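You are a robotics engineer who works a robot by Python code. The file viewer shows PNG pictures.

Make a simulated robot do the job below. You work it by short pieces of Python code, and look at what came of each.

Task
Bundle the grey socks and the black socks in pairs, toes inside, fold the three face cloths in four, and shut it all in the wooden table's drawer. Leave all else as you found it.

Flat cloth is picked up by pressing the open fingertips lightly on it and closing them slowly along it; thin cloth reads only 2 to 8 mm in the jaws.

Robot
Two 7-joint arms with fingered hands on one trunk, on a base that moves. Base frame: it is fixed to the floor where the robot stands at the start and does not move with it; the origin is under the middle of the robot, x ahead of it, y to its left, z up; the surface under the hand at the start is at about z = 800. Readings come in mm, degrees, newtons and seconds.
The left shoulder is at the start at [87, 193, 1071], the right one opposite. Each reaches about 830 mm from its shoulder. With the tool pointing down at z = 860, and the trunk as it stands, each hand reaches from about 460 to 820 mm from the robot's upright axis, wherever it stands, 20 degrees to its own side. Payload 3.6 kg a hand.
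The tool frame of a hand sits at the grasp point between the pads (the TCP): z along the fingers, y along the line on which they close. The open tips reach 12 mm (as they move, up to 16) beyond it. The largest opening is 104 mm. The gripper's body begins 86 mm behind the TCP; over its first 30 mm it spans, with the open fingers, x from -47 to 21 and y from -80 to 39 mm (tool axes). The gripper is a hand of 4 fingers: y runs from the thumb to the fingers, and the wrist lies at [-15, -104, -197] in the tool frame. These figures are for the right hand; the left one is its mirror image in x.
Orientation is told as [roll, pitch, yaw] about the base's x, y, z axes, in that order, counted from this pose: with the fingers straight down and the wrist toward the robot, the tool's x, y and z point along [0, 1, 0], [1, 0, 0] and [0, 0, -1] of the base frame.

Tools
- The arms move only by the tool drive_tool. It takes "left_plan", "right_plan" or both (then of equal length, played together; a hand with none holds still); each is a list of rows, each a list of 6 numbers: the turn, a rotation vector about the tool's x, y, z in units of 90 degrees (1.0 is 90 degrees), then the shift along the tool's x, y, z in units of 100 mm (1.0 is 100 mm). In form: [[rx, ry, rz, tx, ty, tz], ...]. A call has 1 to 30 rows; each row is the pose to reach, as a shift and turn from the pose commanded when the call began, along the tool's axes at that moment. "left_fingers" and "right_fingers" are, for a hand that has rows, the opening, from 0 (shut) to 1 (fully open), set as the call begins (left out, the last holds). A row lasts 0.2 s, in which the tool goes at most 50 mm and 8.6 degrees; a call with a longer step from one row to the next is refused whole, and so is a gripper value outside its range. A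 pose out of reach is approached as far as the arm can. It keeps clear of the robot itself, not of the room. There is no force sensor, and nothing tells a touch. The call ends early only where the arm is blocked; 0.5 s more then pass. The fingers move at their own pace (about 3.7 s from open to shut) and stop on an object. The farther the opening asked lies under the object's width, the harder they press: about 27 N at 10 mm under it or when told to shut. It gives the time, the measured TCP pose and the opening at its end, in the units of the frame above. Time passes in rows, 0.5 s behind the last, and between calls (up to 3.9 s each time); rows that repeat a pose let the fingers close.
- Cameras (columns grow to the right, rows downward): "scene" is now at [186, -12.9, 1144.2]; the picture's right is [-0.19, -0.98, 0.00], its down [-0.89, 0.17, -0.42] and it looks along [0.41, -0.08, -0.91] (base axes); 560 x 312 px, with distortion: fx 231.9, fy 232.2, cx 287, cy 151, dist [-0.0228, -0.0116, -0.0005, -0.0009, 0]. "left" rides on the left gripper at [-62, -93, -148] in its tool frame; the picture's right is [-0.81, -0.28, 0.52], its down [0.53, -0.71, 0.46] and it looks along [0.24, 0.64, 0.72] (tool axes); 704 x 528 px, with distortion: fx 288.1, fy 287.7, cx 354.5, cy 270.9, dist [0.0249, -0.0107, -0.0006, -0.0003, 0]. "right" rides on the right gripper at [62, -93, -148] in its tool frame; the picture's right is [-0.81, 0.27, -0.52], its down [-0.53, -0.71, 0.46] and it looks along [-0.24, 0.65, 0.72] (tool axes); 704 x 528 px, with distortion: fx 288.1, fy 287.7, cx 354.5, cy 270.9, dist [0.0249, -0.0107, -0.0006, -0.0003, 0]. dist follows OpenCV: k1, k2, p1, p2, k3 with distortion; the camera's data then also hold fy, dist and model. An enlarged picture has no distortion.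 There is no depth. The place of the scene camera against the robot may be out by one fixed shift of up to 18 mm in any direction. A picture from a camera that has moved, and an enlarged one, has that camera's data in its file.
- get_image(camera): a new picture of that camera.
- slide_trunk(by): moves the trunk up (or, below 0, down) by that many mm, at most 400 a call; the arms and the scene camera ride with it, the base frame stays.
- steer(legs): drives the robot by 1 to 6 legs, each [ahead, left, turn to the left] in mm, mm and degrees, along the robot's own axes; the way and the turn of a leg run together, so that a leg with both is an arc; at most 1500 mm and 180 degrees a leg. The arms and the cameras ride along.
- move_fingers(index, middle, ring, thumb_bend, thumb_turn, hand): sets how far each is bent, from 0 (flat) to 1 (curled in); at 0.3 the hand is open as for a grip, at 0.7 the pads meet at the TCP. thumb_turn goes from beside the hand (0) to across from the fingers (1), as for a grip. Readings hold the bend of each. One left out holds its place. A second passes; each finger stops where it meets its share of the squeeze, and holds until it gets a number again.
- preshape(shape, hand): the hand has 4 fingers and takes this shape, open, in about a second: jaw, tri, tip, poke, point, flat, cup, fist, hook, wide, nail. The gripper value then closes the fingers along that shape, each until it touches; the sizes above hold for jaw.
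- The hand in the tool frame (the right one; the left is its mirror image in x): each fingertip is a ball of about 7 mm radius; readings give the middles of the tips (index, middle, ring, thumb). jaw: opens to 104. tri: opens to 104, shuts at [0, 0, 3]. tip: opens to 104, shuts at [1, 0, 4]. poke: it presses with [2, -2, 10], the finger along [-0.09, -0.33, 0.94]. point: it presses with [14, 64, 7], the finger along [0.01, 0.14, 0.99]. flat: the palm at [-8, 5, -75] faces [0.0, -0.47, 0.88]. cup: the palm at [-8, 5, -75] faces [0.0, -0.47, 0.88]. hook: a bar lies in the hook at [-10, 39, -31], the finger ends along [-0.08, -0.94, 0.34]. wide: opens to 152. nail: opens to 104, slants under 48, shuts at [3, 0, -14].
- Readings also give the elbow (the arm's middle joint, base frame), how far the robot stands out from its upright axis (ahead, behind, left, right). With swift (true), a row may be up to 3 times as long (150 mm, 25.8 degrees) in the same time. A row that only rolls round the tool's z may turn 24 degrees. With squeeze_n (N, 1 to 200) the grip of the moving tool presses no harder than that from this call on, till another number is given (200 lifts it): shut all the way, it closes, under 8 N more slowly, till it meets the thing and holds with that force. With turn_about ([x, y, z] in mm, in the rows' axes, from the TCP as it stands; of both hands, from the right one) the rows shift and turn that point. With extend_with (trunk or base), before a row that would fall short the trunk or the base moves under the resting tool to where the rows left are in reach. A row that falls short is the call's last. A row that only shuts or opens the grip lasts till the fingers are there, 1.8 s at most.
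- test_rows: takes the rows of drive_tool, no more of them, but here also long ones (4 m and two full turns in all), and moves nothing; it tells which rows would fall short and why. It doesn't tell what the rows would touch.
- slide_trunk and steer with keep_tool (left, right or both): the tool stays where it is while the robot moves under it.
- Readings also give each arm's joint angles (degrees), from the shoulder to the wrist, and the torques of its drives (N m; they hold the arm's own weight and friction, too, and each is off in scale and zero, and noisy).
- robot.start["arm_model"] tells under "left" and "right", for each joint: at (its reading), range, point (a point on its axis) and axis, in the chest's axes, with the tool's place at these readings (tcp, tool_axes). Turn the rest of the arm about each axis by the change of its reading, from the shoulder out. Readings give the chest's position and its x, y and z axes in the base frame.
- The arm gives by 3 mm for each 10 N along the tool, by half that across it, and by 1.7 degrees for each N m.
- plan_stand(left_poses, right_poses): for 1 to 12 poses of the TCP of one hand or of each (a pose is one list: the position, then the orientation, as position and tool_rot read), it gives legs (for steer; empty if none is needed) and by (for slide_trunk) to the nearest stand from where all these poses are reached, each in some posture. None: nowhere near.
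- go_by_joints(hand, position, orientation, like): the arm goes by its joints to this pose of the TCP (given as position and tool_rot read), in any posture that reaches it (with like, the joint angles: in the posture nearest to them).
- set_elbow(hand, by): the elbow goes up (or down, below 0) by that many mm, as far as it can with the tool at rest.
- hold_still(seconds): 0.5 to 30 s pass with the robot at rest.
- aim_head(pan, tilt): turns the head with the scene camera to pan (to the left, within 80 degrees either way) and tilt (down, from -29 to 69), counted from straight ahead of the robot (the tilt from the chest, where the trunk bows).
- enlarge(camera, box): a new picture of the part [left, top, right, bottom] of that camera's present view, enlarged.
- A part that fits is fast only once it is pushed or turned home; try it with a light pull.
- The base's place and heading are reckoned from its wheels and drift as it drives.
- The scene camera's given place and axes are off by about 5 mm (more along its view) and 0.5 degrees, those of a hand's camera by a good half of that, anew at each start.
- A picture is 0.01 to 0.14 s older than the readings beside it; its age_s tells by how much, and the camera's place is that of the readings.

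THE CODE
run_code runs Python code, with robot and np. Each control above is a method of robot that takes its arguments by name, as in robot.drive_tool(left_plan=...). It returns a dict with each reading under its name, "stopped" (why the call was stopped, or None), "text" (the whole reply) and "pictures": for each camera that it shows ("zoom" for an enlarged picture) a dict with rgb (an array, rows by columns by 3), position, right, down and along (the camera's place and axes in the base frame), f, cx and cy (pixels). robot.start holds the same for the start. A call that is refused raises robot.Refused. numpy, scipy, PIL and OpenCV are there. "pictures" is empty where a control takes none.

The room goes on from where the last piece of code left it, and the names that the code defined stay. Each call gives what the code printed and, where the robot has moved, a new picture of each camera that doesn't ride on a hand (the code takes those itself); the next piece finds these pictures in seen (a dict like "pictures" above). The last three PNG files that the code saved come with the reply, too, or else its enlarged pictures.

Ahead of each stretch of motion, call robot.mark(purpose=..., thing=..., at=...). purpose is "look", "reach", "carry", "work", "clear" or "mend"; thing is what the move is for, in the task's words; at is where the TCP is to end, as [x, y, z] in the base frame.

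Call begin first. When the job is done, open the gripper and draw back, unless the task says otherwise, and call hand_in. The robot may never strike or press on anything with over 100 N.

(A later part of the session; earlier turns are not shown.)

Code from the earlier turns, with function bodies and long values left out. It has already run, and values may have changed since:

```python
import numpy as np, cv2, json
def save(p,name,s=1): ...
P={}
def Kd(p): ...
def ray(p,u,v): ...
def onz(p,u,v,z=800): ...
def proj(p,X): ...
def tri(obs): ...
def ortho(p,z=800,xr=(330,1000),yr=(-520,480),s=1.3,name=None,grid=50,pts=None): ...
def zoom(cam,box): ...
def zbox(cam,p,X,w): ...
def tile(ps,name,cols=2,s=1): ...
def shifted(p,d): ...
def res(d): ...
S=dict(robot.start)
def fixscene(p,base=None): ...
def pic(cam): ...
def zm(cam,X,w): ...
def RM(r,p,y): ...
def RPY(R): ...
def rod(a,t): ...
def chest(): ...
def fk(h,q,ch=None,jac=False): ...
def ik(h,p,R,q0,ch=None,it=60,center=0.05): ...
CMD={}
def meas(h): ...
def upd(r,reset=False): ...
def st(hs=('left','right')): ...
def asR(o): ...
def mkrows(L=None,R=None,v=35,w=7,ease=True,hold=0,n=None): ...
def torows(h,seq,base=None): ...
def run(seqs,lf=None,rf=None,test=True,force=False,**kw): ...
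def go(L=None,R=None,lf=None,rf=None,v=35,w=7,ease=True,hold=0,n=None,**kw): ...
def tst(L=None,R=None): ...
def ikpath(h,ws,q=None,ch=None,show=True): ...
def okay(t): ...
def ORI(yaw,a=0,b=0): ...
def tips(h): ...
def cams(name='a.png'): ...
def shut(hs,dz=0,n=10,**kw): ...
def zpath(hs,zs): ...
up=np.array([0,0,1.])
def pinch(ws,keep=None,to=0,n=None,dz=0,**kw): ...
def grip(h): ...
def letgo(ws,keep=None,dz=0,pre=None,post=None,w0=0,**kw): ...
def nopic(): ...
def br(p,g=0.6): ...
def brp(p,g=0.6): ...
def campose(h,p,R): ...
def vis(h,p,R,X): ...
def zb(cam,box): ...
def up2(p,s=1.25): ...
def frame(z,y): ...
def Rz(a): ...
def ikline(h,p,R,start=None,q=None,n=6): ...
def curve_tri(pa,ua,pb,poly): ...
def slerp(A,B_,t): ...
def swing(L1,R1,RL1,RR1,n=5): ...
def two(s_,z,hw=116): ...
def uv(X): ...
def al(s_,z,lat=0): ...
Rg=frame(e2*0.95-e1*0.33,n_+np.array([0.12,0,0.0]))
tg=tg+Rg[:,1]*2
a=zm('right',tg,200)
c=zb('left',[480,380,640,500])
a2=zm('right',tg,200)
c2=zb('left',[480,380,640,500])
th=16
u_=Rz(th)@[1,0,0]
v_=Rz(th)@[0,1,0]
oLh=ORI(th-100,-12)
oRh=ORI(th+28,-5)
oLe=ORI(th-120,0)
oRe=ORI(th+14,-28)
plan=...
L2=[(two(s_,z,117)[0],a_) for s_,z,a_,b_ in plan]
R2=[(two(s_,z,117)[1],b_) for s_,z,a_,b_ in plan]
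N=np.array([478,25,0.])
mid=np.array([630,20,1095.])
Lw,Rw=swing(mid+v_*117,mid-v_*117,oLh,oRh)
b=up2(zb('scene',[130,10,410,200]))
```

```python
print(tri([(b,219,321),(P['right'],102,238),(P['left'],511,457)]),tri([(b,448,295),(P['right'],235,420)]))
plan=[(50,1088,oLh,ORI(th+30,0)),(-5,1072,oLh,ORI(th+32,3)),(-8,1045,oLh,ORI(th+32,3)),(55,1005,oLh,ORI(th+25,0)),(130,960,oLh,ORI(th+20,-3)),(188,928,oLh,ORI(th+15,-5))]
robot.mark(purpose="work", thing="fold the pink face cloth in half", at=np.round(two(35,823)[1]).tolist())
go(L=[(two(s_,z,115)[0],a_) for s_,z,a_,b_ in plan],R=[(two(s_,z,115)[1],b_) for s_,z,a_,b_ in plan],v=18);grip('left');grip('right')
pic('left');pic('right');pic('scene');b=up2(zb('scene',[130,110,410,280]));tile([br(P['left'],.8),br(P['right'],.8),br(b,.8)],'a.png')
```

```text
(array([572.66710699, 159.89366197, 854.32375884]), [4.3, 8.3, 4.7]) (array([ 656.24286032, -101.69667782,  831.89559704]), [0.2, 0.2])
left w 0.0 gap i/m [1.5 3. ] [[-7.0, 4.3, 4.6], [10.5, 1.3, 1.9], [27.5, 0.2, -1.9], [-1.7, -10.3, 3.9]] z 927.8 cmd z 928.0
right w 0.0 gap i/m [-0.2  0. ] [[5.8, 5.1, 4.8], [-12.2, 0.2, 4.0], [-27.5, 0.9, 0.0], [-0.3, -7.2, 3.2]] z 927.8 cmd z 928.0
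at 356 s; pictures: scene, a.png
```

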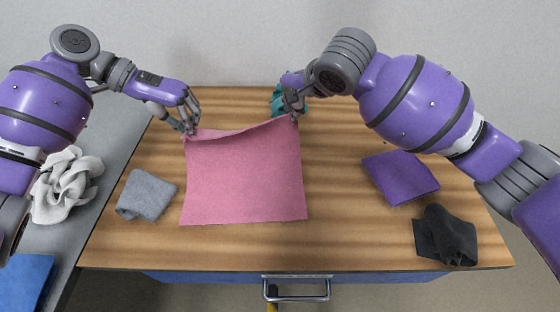

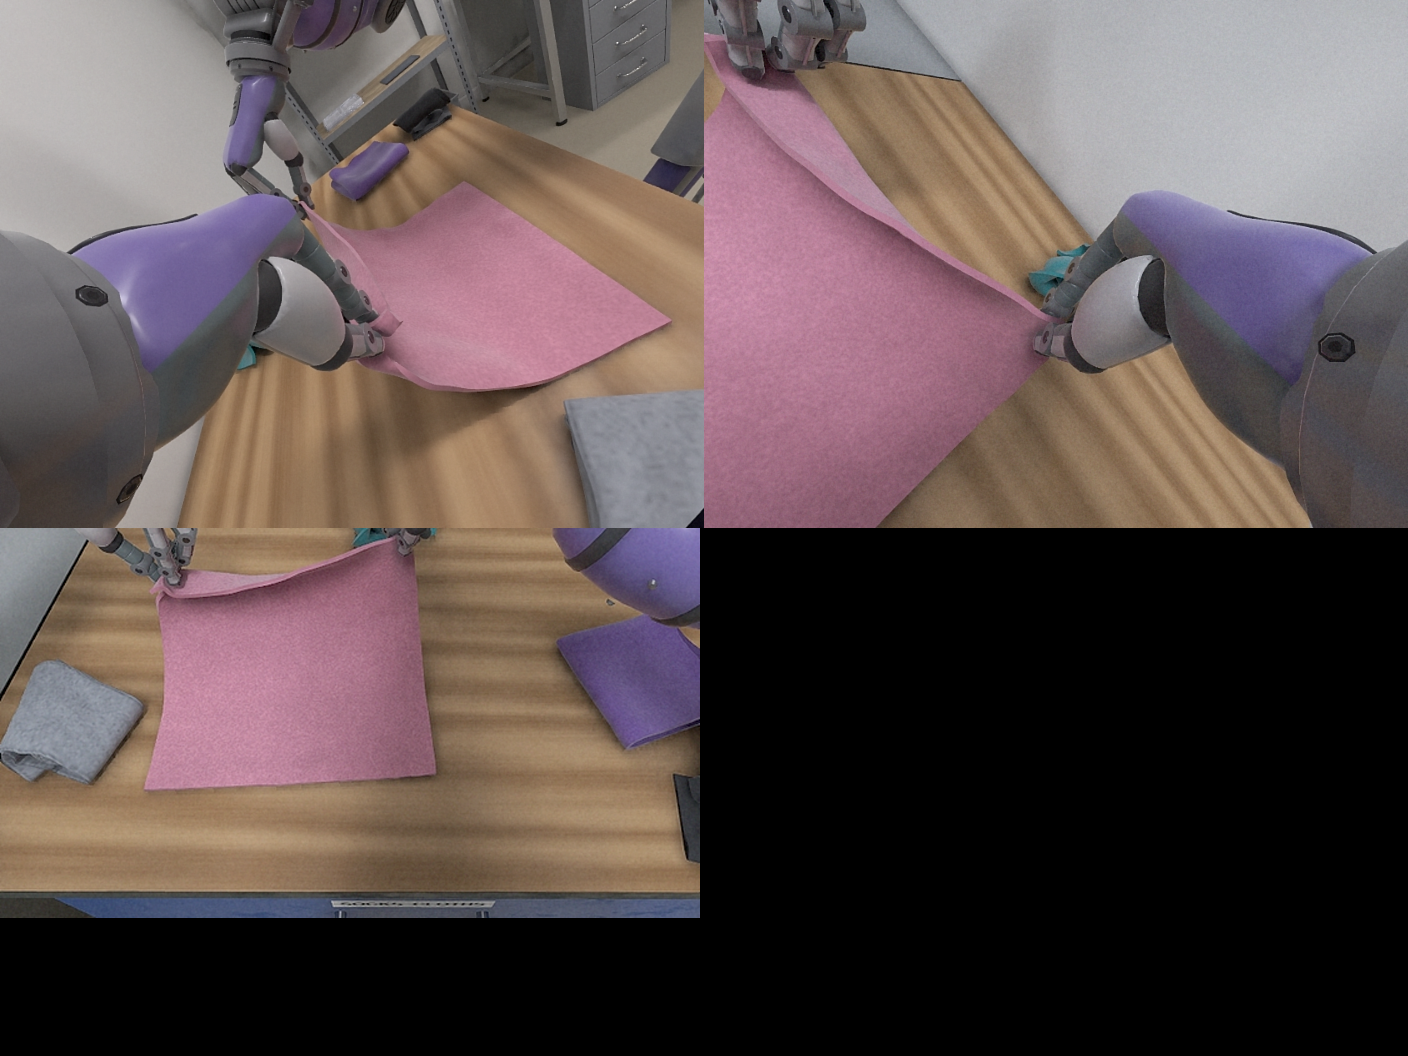

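```python
NL=onz(P['left'],671,321,804);NR=onz(P['left'],464,181,804);print(NL,NR,onz(b,146,261,804),onz(b,436,246,804))
NL=(NL+onz(b,146,261,804)+[0,-4,0])/2;NR=onz(b,436,246,804)+[0,-4,0];print(np.linalg.norm(NL-NR))
v_=(NL-NR)/np.linalg.norm(NL-NR);u_=np.cross(v_,up);th=np.degrees(np.arctan2(u_[1],u_[0]));N=(NL+NR)/2;N[2]=0;print(th,N,uv(CMD['left'][0]),uv(CMD['right'][0]))
def at(s_,t,z): return N+u_*s_+v_*t+up*z
oLe=ORI(th-115,0);oRe=ORI(th+14,-28)
LW=[(at(160,113,915),oLh),(at(118,113,892),slerp(oLh,oLe,.4)),(at(88,113,862),slerp(oLh,oLe,.7)),(at(62,113,836),oLe),(at(50,113,823),oLe)]
RW=[(at(160,-119,925),ORI(th+18,-10)),(at(112,-119,902),ORI(th+16,-18)),(at(78,-119,868),ORI(th+15,-24)),(at(50,-119,838),oRe),(at(37,-119,823),oRe)]
go(L=LW,R=RW,v=16);grip('left');grip('right')
pic('left');pic('right');pic('scene');b=up2(zb('scene',[150,150,350,260]));tile([br(P['left'],.8),br(P['right'],.8),br(b,.8)],'a.png')
```

```text
[457.98029007 193.93108315 804.        ] [497.53796956 -82.6866538  804.        ] [455.47548605 192.64728411 804.        ] [493.19378057 -81.13643812 804.        ]
278.82052592346025
7.515029357178113 [474.96083431  53.07637276   0.        ] [168.3 113.2 928. ] [ 202.3 -114.2  928. ]
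left w 0.0 gap i/m [1.  1.7] [[-6.3, 3.9, 5.5], [9.8, 0.0, 1.0], [27.5, 0.2, -1.9], [-1.7, -10.3, 3.9]] z 822.7 cmd z 823.0
right w 0.0 gap i/m [0.9 0.7] [[5.8, 5.1, 4.8], [-12.2, 0.2, 4.0], [-27.5, 0.9, 0.0], [-0.3, -8.3, 2.8]] z 823.0 cmd z 823.0
at 359 s; pictures: scene, a.png
```

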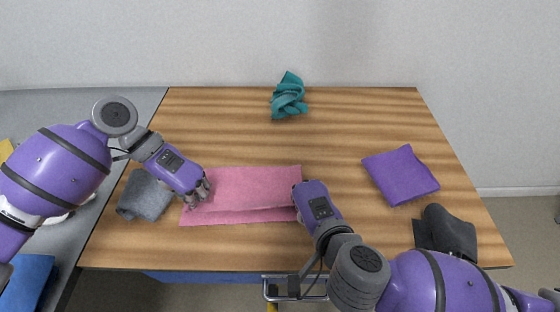

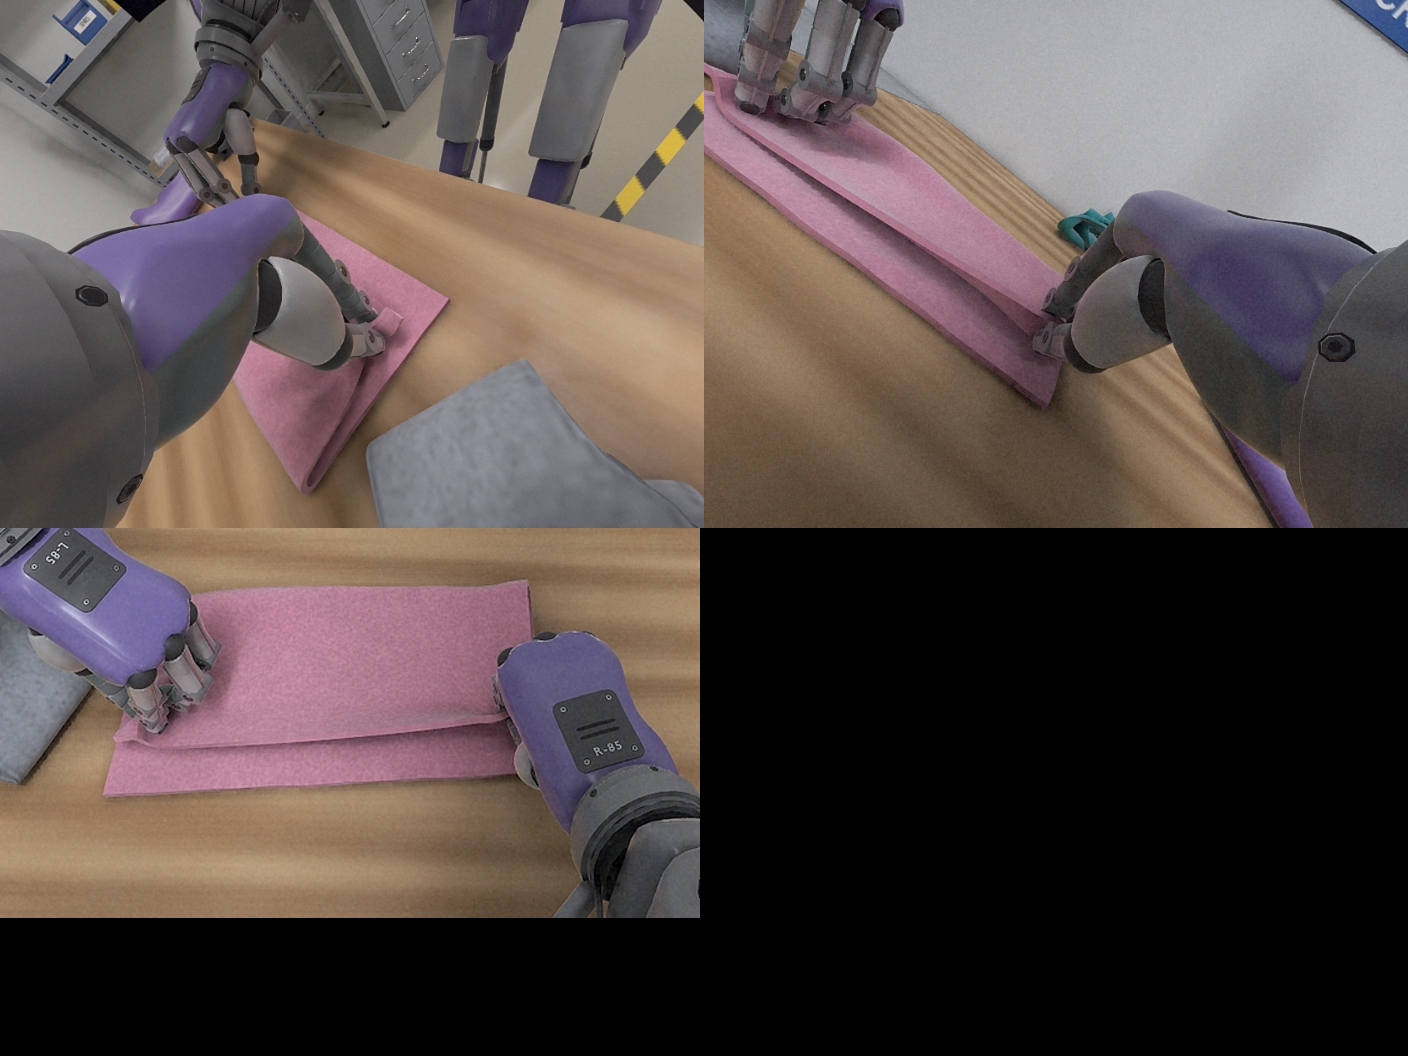

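```python
for q,z in[((200,68),815),((350,57),816),((527,53),818),((135,217),818),((300,211),825),((490,191),832),((105,268),803),((500,246),803)]:print(q,uv(onz(b,*q,z)+[0,-4,0]))
print('left crease',uv(onz(P['left'],308,490,810)),uv(onz(P['left'],449,299,803)),'right corner',uv(onz(P['right'],342,407,801)))
nopic()
```

```text
(200, 68) [136.6 100.5 815. ]
(350, 57) [140.5  -6.8 816. ]
(527, 53) [ 136.5 -135.   818. ]
(135, 217) [ 22. 120. 818.]
(300, 211) [ 17.8  16.1 825. ]
(490, 191) [  22.1 -101.6  832. ]
(105, 268) [ -3.7 137.4 803. ]
(500, 246) [  -1.3 -106.9  803. ]
left crease [137.6 147.  810. ] [  1.1 141.2 803. ] right corner [-6.000e-01 -1.378e+02  8.010e+02]
at 359 s; pictures: n.png
```

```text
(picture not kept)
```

```python
go(L=[(at(40,114,836),oLe),(at(31,115,822),oLe)],R=[(at(28,-119,836),oRe),(at(21,-119,822),oRe)],v=9)
robot.mark(purpose="clear", thing="pink face cloth", at=np.round(at(0,-200,910)).tolist())
letgo({'left':40,'right':32},keep={'left':0.5,'right':0.7},dz=9,post=dict(L=[(at(28,128,865),oLe),(at(70,60,905),ORI(th-95,0))],R=[(at(5,-140,865),ORI(th+20,-22)),(at(70,-260,925),ORI(th+45,-5))],v=22))
pic('left');pic('right');pic('scene');b=up2(zb('scene',[150,140,350,260]));tile([br(P['left'],.8),br(P['right'],.8)],'a.png')
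ortho(brp(P['right']),z=810,xr=(420,660),yr=(-130,230),s=1.8,name='o2.png')
```

```text
TEST: right hand would fall short: row 13, 14, 15, 16, 17 (row 13: joint 4 at its end (1 is at the shoulder); short by 17.0 mm and 4.0 degrees; another posture of the arm reaches the last pose; with extend_with the robot looks for a place from which the rows are in reach)
left fingertips at the last pose, as now bent (base frame): [[530.0, 118.0, 900.0], [547.0, 122.0, 904.0], [563.0, 123.0, 907.0], [534.0, 132.0, 901.0]]
right fingertips at the last pose, as now bent (base frame): [[577.0, -188.0, 920.0], [588.0, -203.0, 921.0], [599.0, -212.0, 924.0], [573.0, -202.0, 921.0]]
Traceback (most recent call last):
  File "code116", line 4, in <module>
    letgo({'left':40,'right':32},keep={'left':0.5,'right':0.7},dz=9,post=dict(L=[(at(28,128,865),oLe),(at(70,60,905),ORI(th-95,0))],R=[(at(5,-140,865),ORI(th+20,-22)),(at(70,-260,925),ORI(th+45,-5))],v=22))
    ~~~~~^^^^^^^^^^^^^^^^^^^^^^^^^^^^^^^^^^^^^^^^^^^^^^^^^^^^^^^^^^^^^^^^^^^^^^^^^^^^^^^^^^^^^^^^^^^^^^^^^^^^^^^^^^^^^^^^^^^^^^^^^^^^^^^^^^^^^^^^^^^^^^^^^^^^^^^^^^^^^^^^^^^^^^^^^^^^^^^^^^^^^^^^^^^^^^^^^^^^^
  File "code24", line 15, in letgo
    return run(seq,lf=ws.get('left'),rf=ws.get('right'),**kw)
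  File "code11", line 40, in run
    print('TEST:',t['text']);raise RuntimeError('unreachable')
                             ^^^^^^^^^^^^^^^^^^^^^^^^^^^^^^^^^
RuntimeError: unreachable
at 361 s; pictures: scene
```

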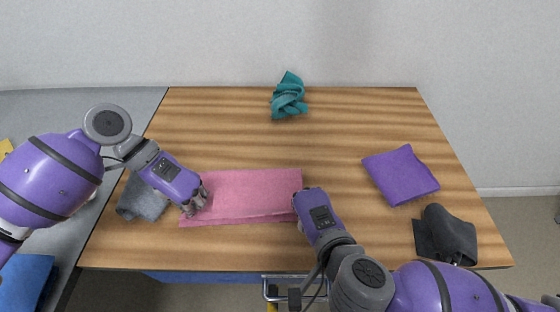

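```python
letgo({'left':40,'right':32},keep={'left':0.5,'right':0.7},dz=9,post=dict(L=[(at(28,128,862),oLe),(at(55,95,895),ORI(th-105,0)),(at(70,60,905),ORI(th-95,0))],R=[(at(18,-150,855),ORI(th+22,-14)),(at(90,-210,905),ORI(th+45,0)),(at(140,-260,925),ORI(th+60,0))],v=22))
pic('left');pic('right');pic('scene');b=up2(zb('scene',[150,140,350,260]));tile([br(P['left'],.8),br(P['right'],.8)],'a.png')
ortho(brp(P['right']),z=810,xr=(420,660),yr=(-130,230),s=1.8,name='o2.png')
```

```text
at 366 s; pictures: scene, a.png, o2.png
```

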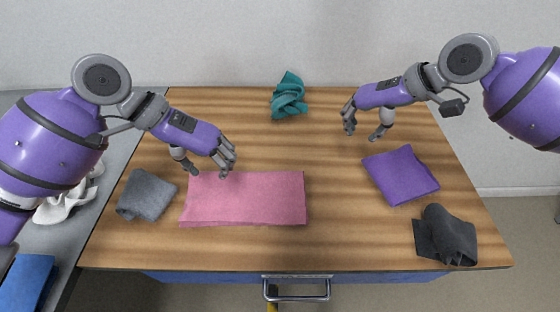

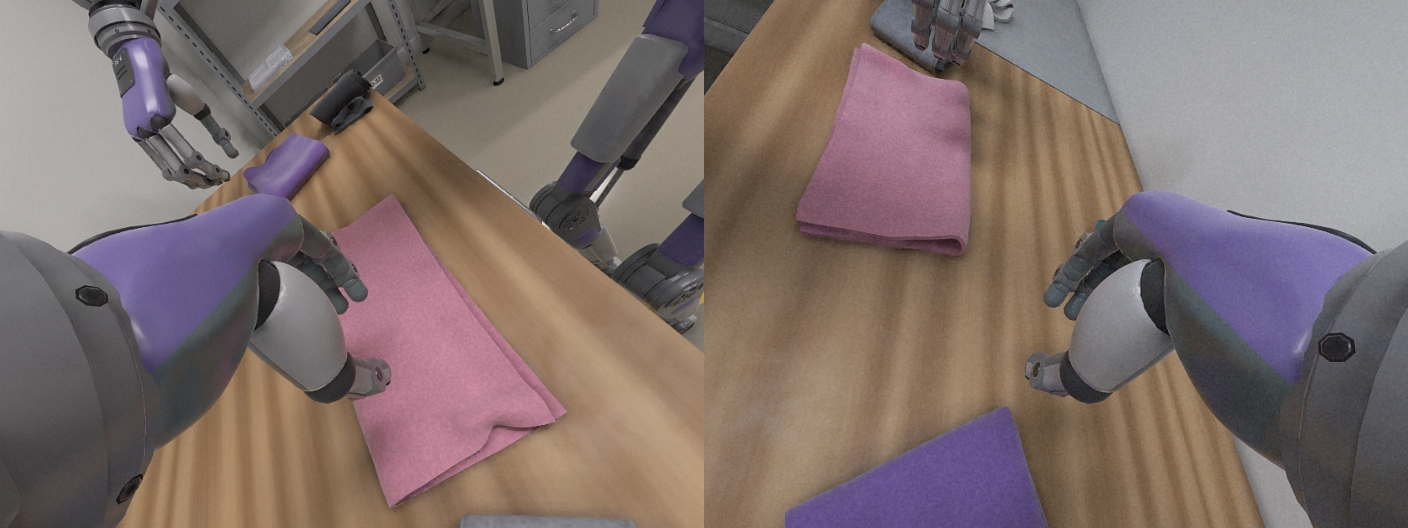

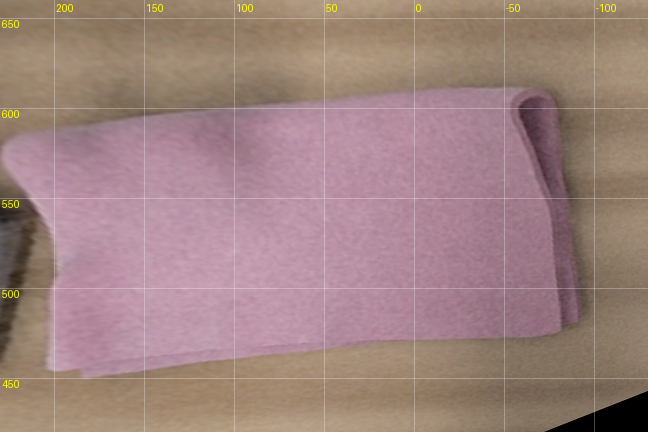

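```python
cs=[onz(seen_:=P['scene'],*q,z)+[0,-4,0] for q,z in[((307,224),804),((304,171),815),((180,227),804)]];print(np.round(cs))
E0=np.array([545,-78,0.]);E1=np.array([518,199,0.]);v_=(E0-E1)/np.linalg.norm(E0-E1);u_=np.cross(up,v_);yw=np.degrees(np.arctan2(v_[1],v_[0]));print(yw,u_)
o=ORI(yw,6)
W=[(al(18,875,-2),o),(al(14,835,-2),o),(al(14,812.5,-2),o)]
W2=[(al(45,865,-2),ORI(yw,2)),(al(115,925,-2),ORI(yw,-4))]
robot.mark(purpose="reach", thing="pink face cloth", at=np.round(W[-1][0]).tolist())
go(L=W,R=[([680,-270,925],ORI(55))],lf=36,v=24);grip('left')
pinch({'left':36},keep={'left':-0.8},dz=-1,squeeze_n=20);grip('left')
t=np.array(S['left_fingertips']);g=np.linalg.norm(t[:2]-t[3],axis=1)-14
if g.min()>1:
    robot.mark(purpose="work", thing="fold the pink face cloth in four", at=np.round(al(252,828)).tolist())
    go(L=W2,v=18);grip('left')
pic('left');pic('right');pic('scene');a=zm('right',al(115,870),200);b=up2(zb('scene',[150,140,350,260]));tile([br(a,.8),br(P['left'],.8),br(b,.8)],'a.png')
```

```text
[[482. -84. 804.]
 [612. -72. 815.]
 [452. 186. 804.]]
-84.43279964735481 [ 0.9952831   0.09701315 -0.        ]
left w 36.5 gap i/m [37.  39.2] [[-6.6, 23.7, 3.8], [11.3, 25.1, 3.7], [27.7, 24.1, 1.5], [0.0, -26.9, 3.0]] z 814.6 cmd z 812.5
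left w 0.0 gap i/m [4.8 5.1] [[-2.9, 6.4, 3.8], [11.5, 4.7, 4.8], [26.5, -0.5, 0.0], [1.9, -11.8, 3.4]] z 814.6 cmd z 811.5
left w 0.0 gap i/m [3.7 5.2] [[-5.1, 7.0, 4.9], [11.9, 5.8, 5.6], [26.5, -0.5, 0.0], [0.7, -9.6, 3.2]] z 924.8 cmd z 925.0
at 375 s; pictures: scene, a.png
```

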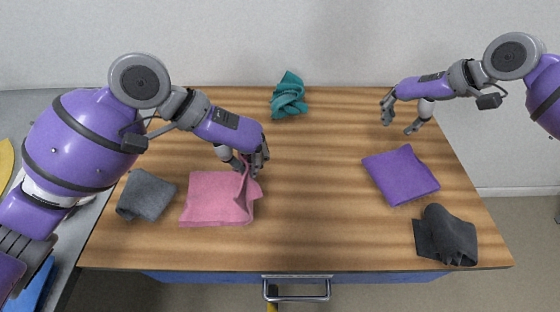

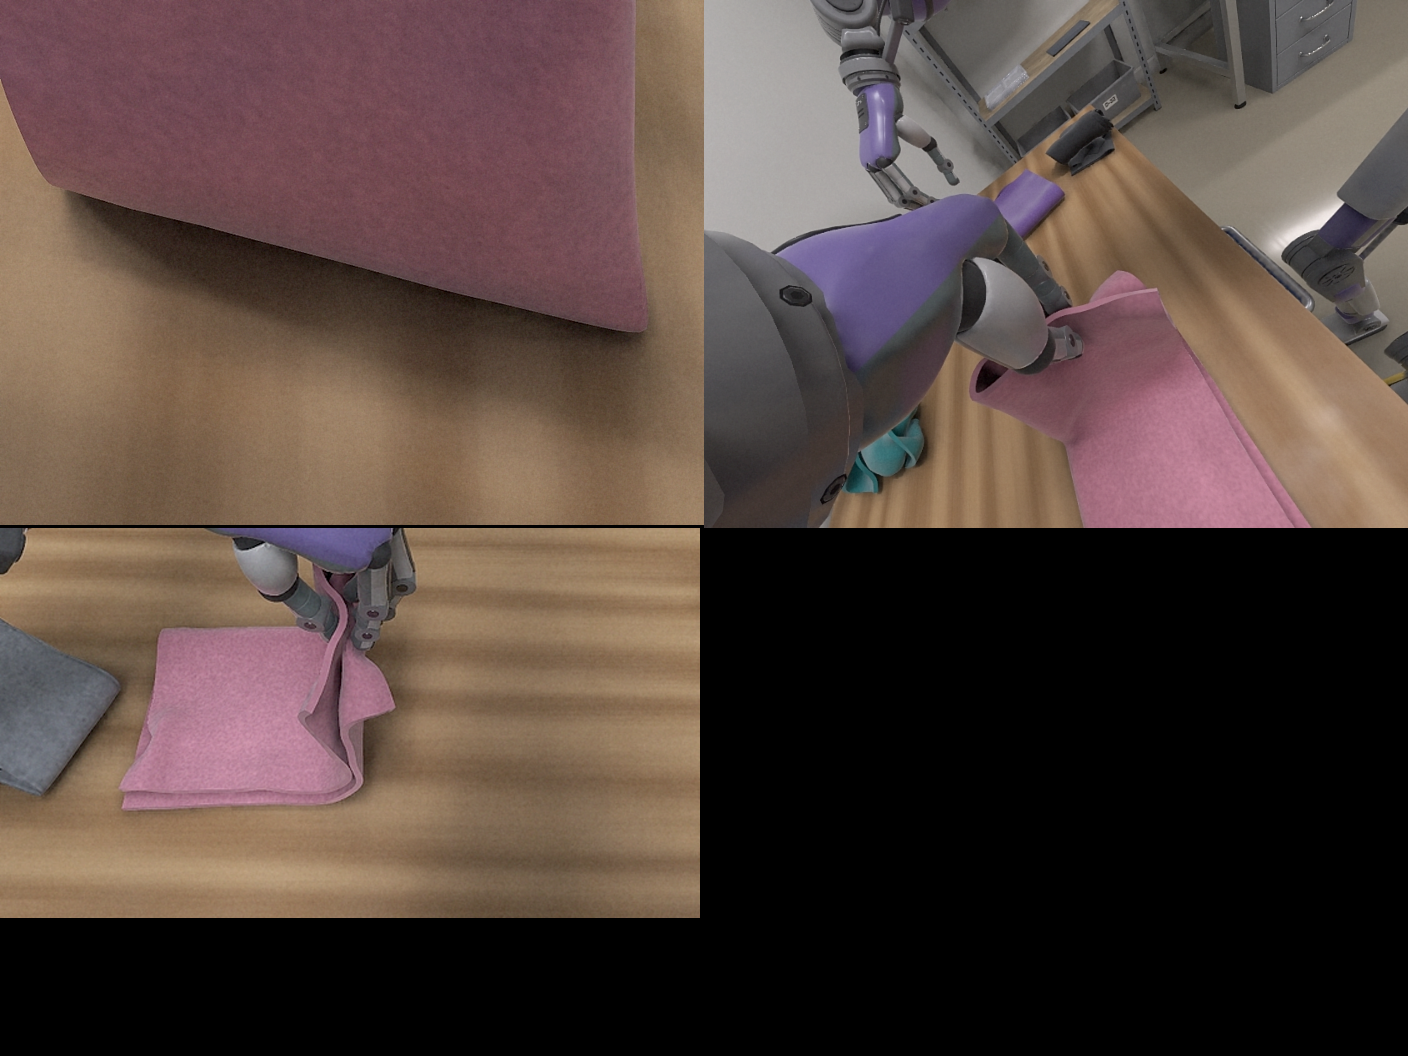

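```python
W3=[(al(178,903,-2),ORI(yw,-7)),(al(226,864,-2),ORI(yw,-10)),(al(248,828,-2),ORI(yw,-10))]
go(L=W3,v=16)
pic('left');pic('right');pic('scene');a=zm('right',al(200,820),150);b=up2(zb('scene',[150,150,300,240]));tile([br(a,.8),br(P['left'],.8),br(b,.8)],'a.png')
```

```text
at 382 s; pictures: scene, a.png
```

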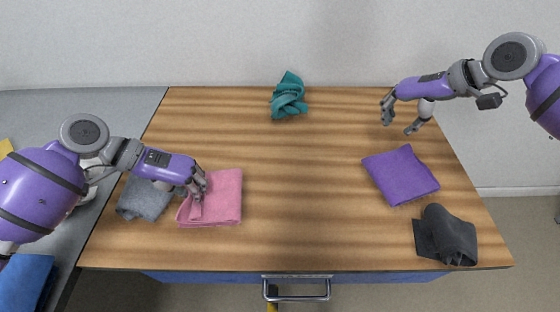

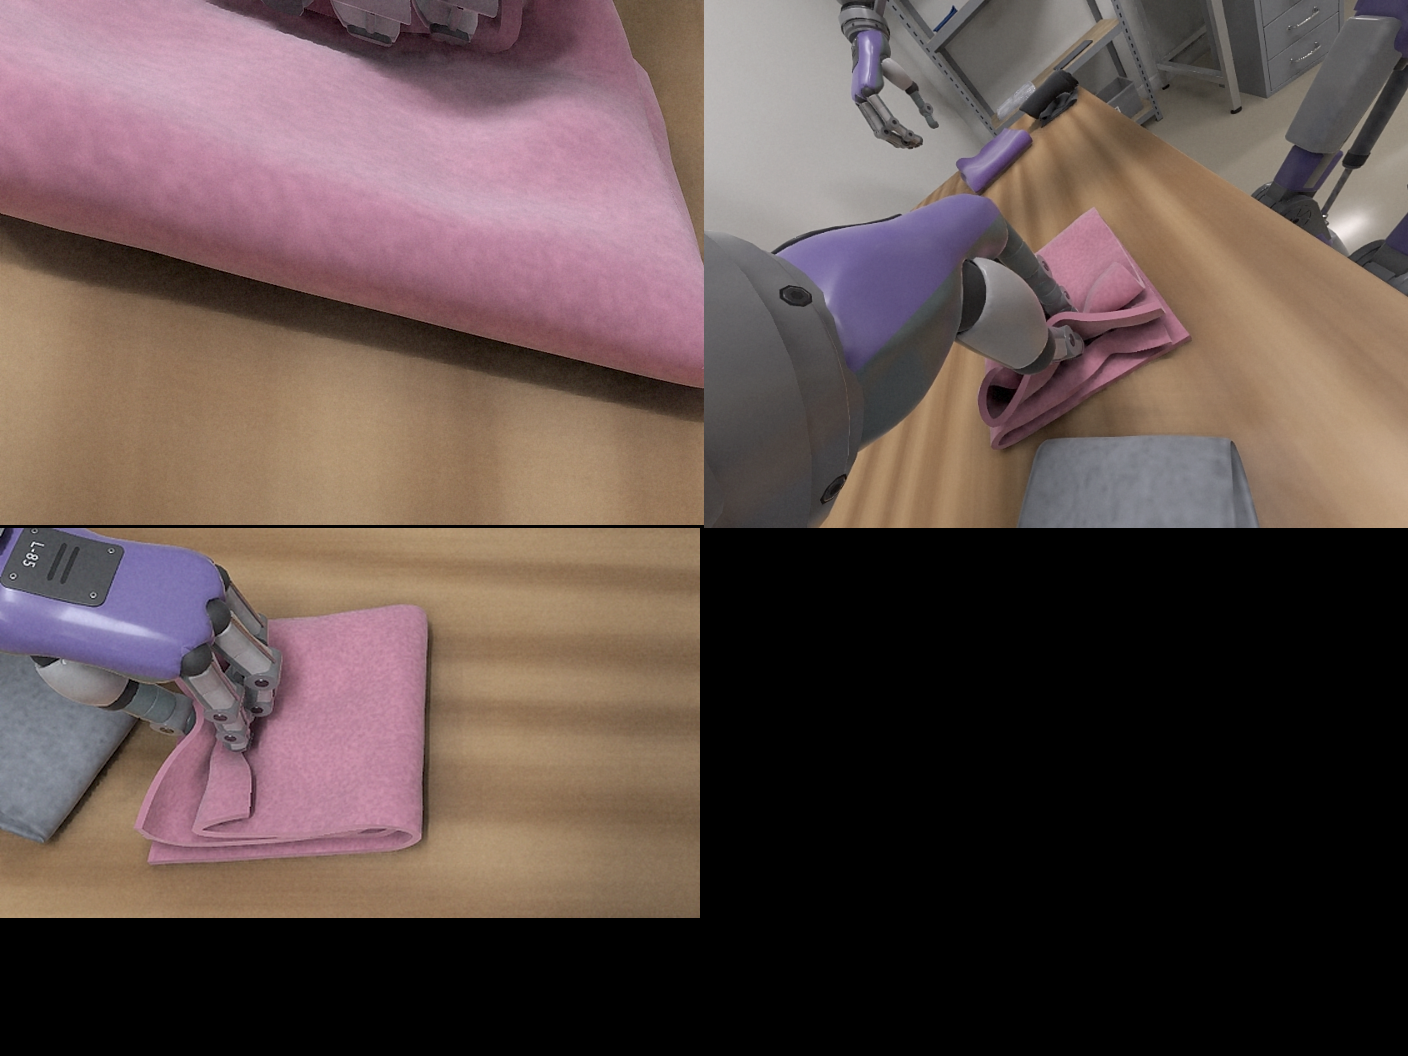

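```python
end=onz(b,149,334,803);k1=onz(b,421,305,815);k2=onz(b,427,95,815);print((k1-end)@v_,(k2-end)@v_)
robot.mark(purpose="clear", thing="pink face cloth", at=np.round(al(270,920)).tolist())
s_end=248
letgo({'left':30},keep={'left':1},dz=6,post=dict(L=[(al(s_end+36,840,-4),ORI(yw,-2)),(al(s_end+42,885,-2),ORI(yw+8,0)),([590,190,930],ORI(-60,0))],v=18))
pic('left');pic('right');pic('scene');a=zm('left',al(210,820),300);b=up2(zb('scene',[150,150,300,240]));tile([br(a,.8),br(b,.8)],'a.png')
```

```text
135.5641330145728 124.94716304803086
at 386 s; pictures: scene, a.png
```

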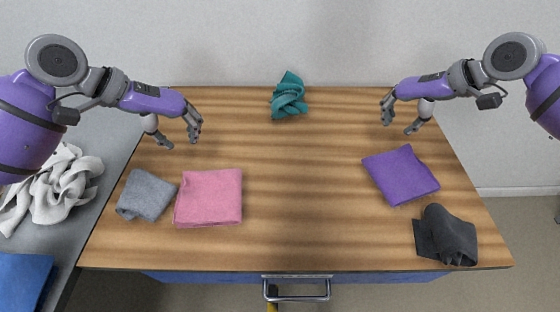

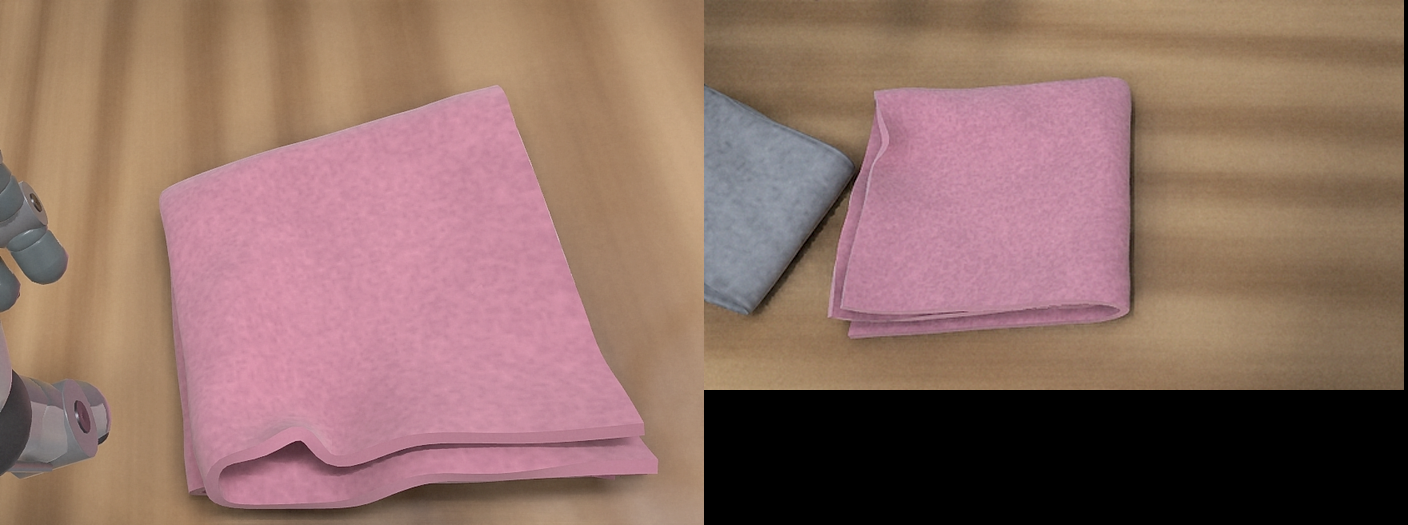

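```python
robot.mark(purpose="reach", thing="corner of the teal face cloth", at=[865,55,820])
go(L=[([700,170,925],ORI(-30,-8)),([790,140,895],ORI(-12,-15))],R=[([700,-230,930],ORI(20,-10)),([700,-190,935],ORI(0,-25))],lf=36,v=26)
pic('left');pic('right');pic('scene');X=[865,15,825]
a=zm('left',X,260);c=zm('right',X,170);t=up2(zm('scene',X,94));tile([br(a,.7),br(c,.7),br(t,.7)],'a.png')
```

```text
at 389 s; pictures: scene, a.png
```

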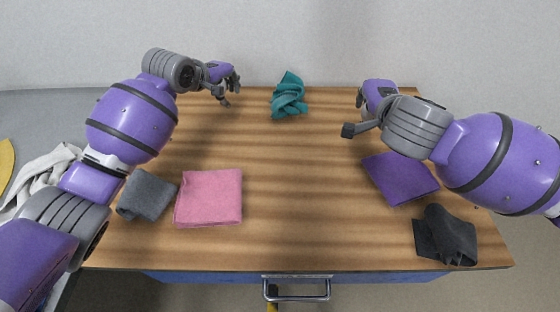

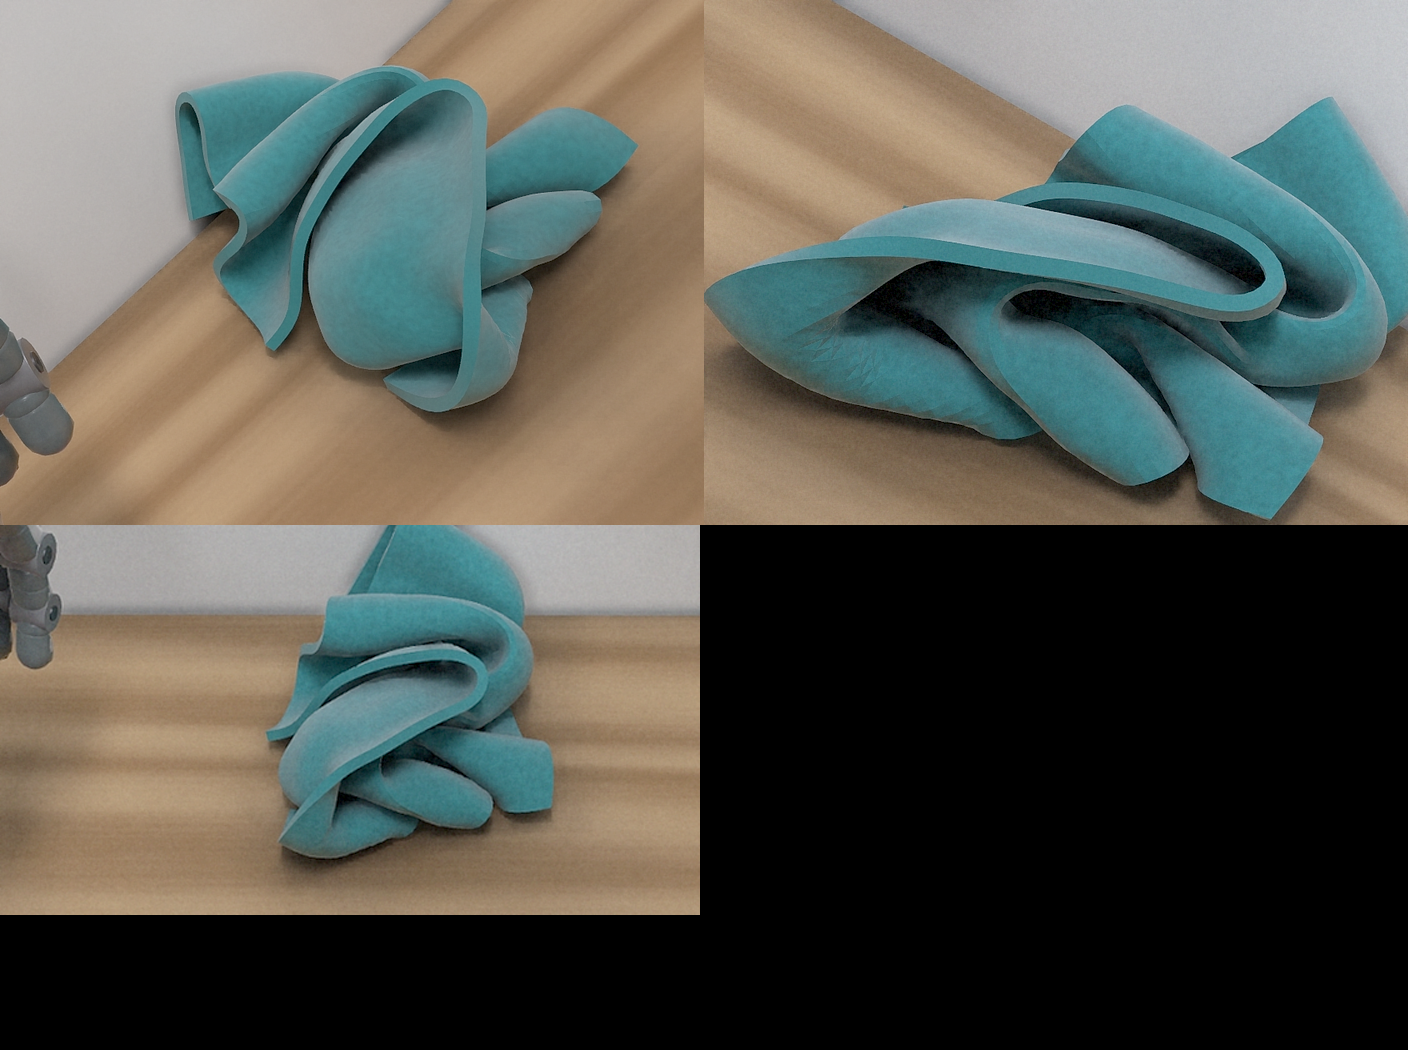

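```python
print('A',tri([(a,272,347),(t,267,212)]),'A bottom hem',curve_tri(a,(245,312),t,[(268,208),(290,180),(301,128)]),tri([(a,217,268),(t,301,128)]),tri([(a,217,190),(t,328,75)]))
hu=[(268,213),(290,205),(310,182),(340,158),(400,133),(450,124)]
for q in[(293,305),(298,260),(305,215),(345,165)]:print('A up',curve_tri(a,q,t,hu))
hb=[(281,315),(300,290),(330,255),(390,225),(450,195),(483,165)]
for q in[(455,400),(468,340),(470,280),(478,200)]:print('B hem',curve_tri(a,q,t,hb))
print('B out',tri([(a,445,409),(t,280,315),(c,2,295)]),'B tip on z',onz(a,386,378,806),onz(a,386,378,815),'lobe',tri([(a,530,285),(t,415,303)]))
print('bulge',curve_tri(a,(350,365),t,[(290,275),(280,250),(285,220),(300,200)]))
ortho(brp(a,.7),z=815,xr=(780,960),yr=(-40,100),s=3.5,name='o2.png',grid=20)
```

```text
A (array([871.39490596,  53.97609316, 811.64944426]), [0.8, 0.8]) A bottom hem (array([904.4,  47.8, 806.7]), 0.0) (array([918.21855943,  44.35321894, 822.20148961]), [0.6, 0.6]) (array([909.95447877,  30.16925899, 856.38422656]), [0.6, 0.6])
A up (array([871.9,  39.2, 821.5]), 0.1)
A up (array([879. ,  27.2, 830.7]), 0.0)
A up (array([899.9,   9.1, 828.7]), 0.0)
A up (array([879.8,  -3.6, 849.6]), 0.1)
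B hem (array([796.7,  36.2, 821.8]), 0.1)
B hem (array([797. ,  25.9, 838.1]), 0.0)
B hem (array([804.4,  14.9, 847.4]), 0.2)
B hem (array([826.2,  -9.1, 847.7]), 0.1)
B out (array([794.46412244,  39.75252479, 821.7736035 ]), [1.7, 1.9, 1.7]) B tip on z [832.14668254  36.98118541 806.        ] [824.37253155  39.93747708 815.        ] lobe (array([824.68299081, -14.79921975, 805.28056309]), [0.7, 0.7])
bulge (array([838.4,  43.1, 814.7]), 0.0)
at 389 s; pictures: o2.png
```

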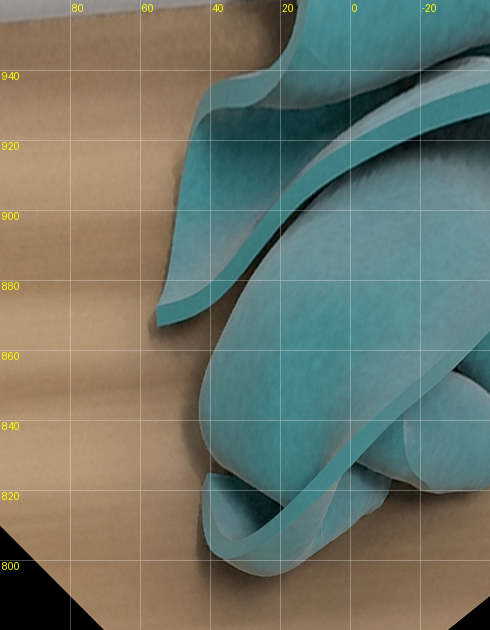

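```python
o=ORI(4,-25)
thumb=np.array([862,41,810.])
T=thumb-o@np.array([0,-22,3]);print(T,T+o@np.array([-6,22,4]),T+o@np.array([11,22,4]))
W=[(T+[-10,55,25],o),(T+[0,30,2],o),(T,o)]
s_=mkrows(L=W,v=16);print(robot.test_rows(left_plan=torows('left',s_['left']))['text']);ikpath('left',W);nopic()
```

```text
[880.62543512  42.3024173  822.01652512] [902.62053057  37.82581281 827.68889573] [901.43467051  54.78440167 827.68889573]
every row is in reach
left fingertips at the last pose, as now bent (base frame): [[905.0, 38.0, 829.0], [904.0, 55.0, 829.0], [901.0, 71.0, 832.0], [858.0, 41.0, 808.0]]
l [871.0, 97.0, 847.0] [0.0, -25.0, 4.0] err 0 margin 30 [72, 7, -31, 56, -4, -38, 35] elbow [411.0, 170.0, 985.0]
l [881.0, 72.0, 824.0] [0.0, -25.0, 4.0] err 0 margin 27 [75, 4, -37, 45, -8, -33, 44] elbow [425.0, 149.0, 999.0]
l [881.0, 42.0, 822.0] [0.0, -25.0, 4.0] err 0 margin 25 [77, 2, -43, 42, -11, -33, 52] elbow [432.0, 135.0, 1007.0]
at 389 s; pictures: scene, n.png
```

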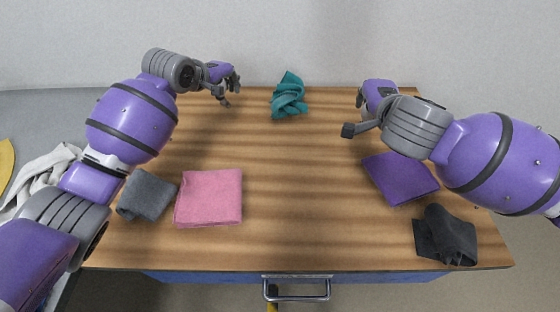

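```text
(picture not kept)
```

```python
o=ORI(88,-3,-24);thumb=np.array([809,27,807.]);T=thumb-o@np.array([0,-19,3]);print(T,[np.round(T+o@np.array(q)) for q in([6,19,4],[-11,19,4],[-27,19,0])])
W=[([770,-40,935],ORI(60,-10,-15)),(T+[0,0,65],o)]
s_=mkrows(R=W+[(T,o)],v=25);print(robot.test_rows(right_plan=torows('right',s_['right']))['text']);ikpath('right',W+[(T,o)]);nopic()
```

```text
[808.43770932  45.861641   810.73126359] [array([805.,  65., 806.]), array([821.,  64., 813.]), array([834.,  63., 823.])]
every row is in reach
right fingertips at the last pose, as now bent (base frame): [[805.0, 70.0, 806.0], [820.0, 69.0, 813.0], [834.0, 69.0, 823.0], [808.0, 23.0, 807.0]]
r [770, -40, 935] [-15.0, -10.0, 60.0] err 0 margin 52 [97, 29, -74, 84, 60, -46, -3] elbow [487.0, -364.0, 1098.0]
r [808.0, 46.0, 876.0] [-24.0, -3.0, 88.0] err 0 margin 27 [95, 4, -66, 42, 81, -46, -66] elbow [499.0, -228.0, 1082.0]
r [808.0, 46.0, 811.0] [-24.0, -3.0, 88.0] err 0 margin 18 [90, -5, -57, 25, 81, -43, -83] elbow [485.0, -186.0, 1064.0]
at 389 s; pictures: scene, n.png
```

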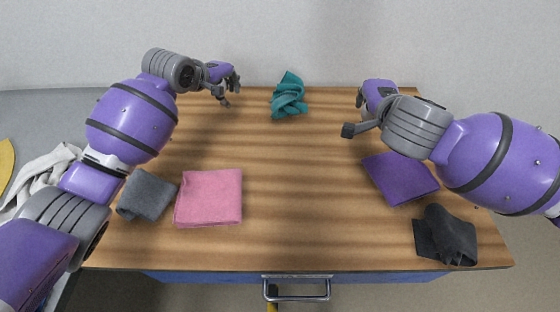

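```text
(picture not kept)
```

```python
T=T+[0,0,0.8]
print(vis('left',[760,215,895],ORI(-45,-15),[[815,35,810]]))
go(R=W[:1]+[(T+[0,0,52],o)],L=[([765,215,900],ORI(-40,-15)),([760,215,895],ORI(-45,-15))],rf=22,v=25);st()
pic('left');pic('right');pic('scene');X=[815,30,825]
a2=zm('left',X,130);c2=zm('right',X,240);tile([br(a2,.7),br(c2,.7)],'a.png');print(proj(a2,[thumb,[830,37,805],[797,26,838]]),proj(c2,[thumb,[830,37,805],[797,26,838]]))
```

```text
[(439, 225, 'ok')]
L [760.5, 214.9, 894.5] [-0.1, -15.0, -44.9] w 35.4 cmd [760. 215. 895.] q [74, 33, -24, 61, 79, -66, -52]
R [807.8, 45.6, 863.6] [-24.1, -3.1, 88.1] w 21.8 cmd [808.4  45.9 863.5] q [97, 4, -76, 41, 91, -42, -67]
[[419.4561493  312.50678063]
 [324.33485027 358.94514825]
 [413.96641286 194.43340195]] [[275.92929957 270.73882284]
 [339.5708807  274.891152  ]
 [336.88411176 236.60886177]]
at 392 s; pictures: scene, a.png
```

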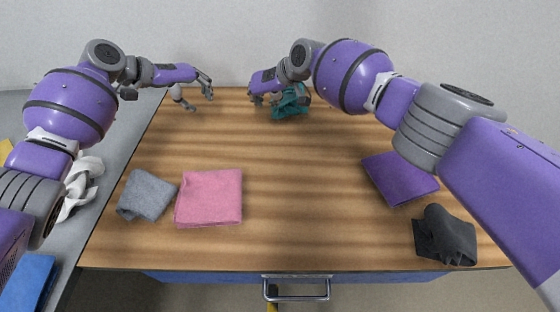

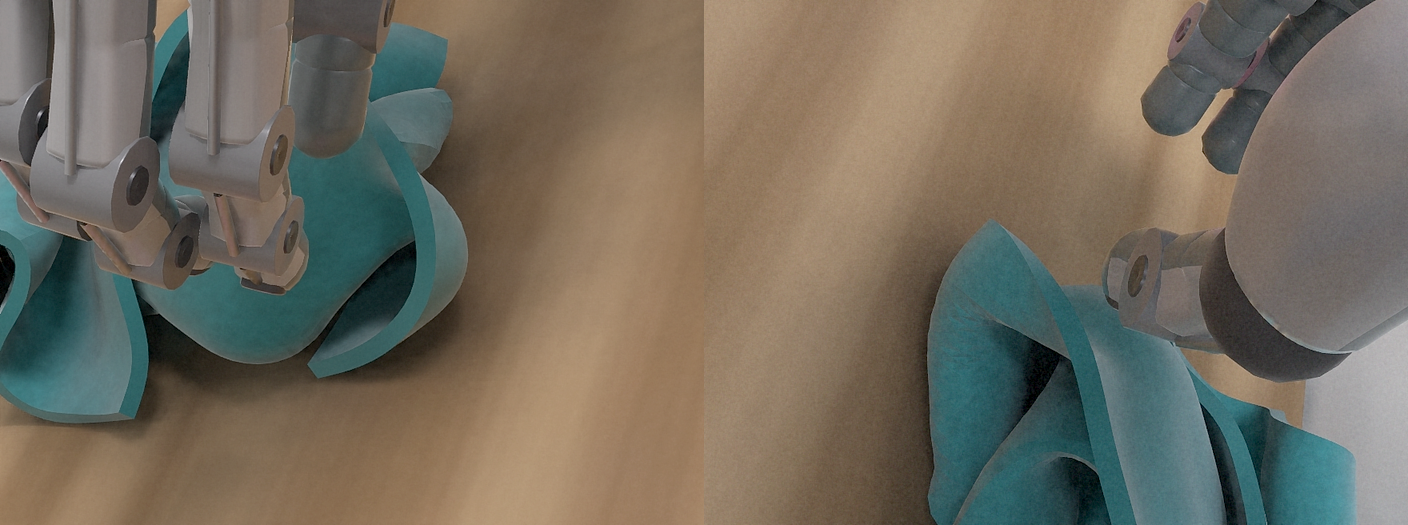

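```python
st()
for c in ['scene','left','right']:
    pic(c)
save(P['scene']['rgb'],'s.png') if False else None
```

```text
L [760.5, 214.9, 894.5] [-0.1, -15.0, -44.9] w 35.4 cmd [760. 215. 895.] q [74, 33, -24, 61, 79, -66, -52]
R [807.8, 45.6, 863.6] [-24.1, -3.1, 88.1] w 21.8 cmd [808.4  45.9 863.5] q [97, 4, -76, 41, 91, -42, -67]
at 392 s; pictures: none, as the robot has not moved
```

```python
save(P['scene'],'s.png',2); save(P['left'],'l.png',1.5); save(P['right'],'r.png',1.5)
```

```text
at 392 s; pictures: s.png, l.png, r.png
```

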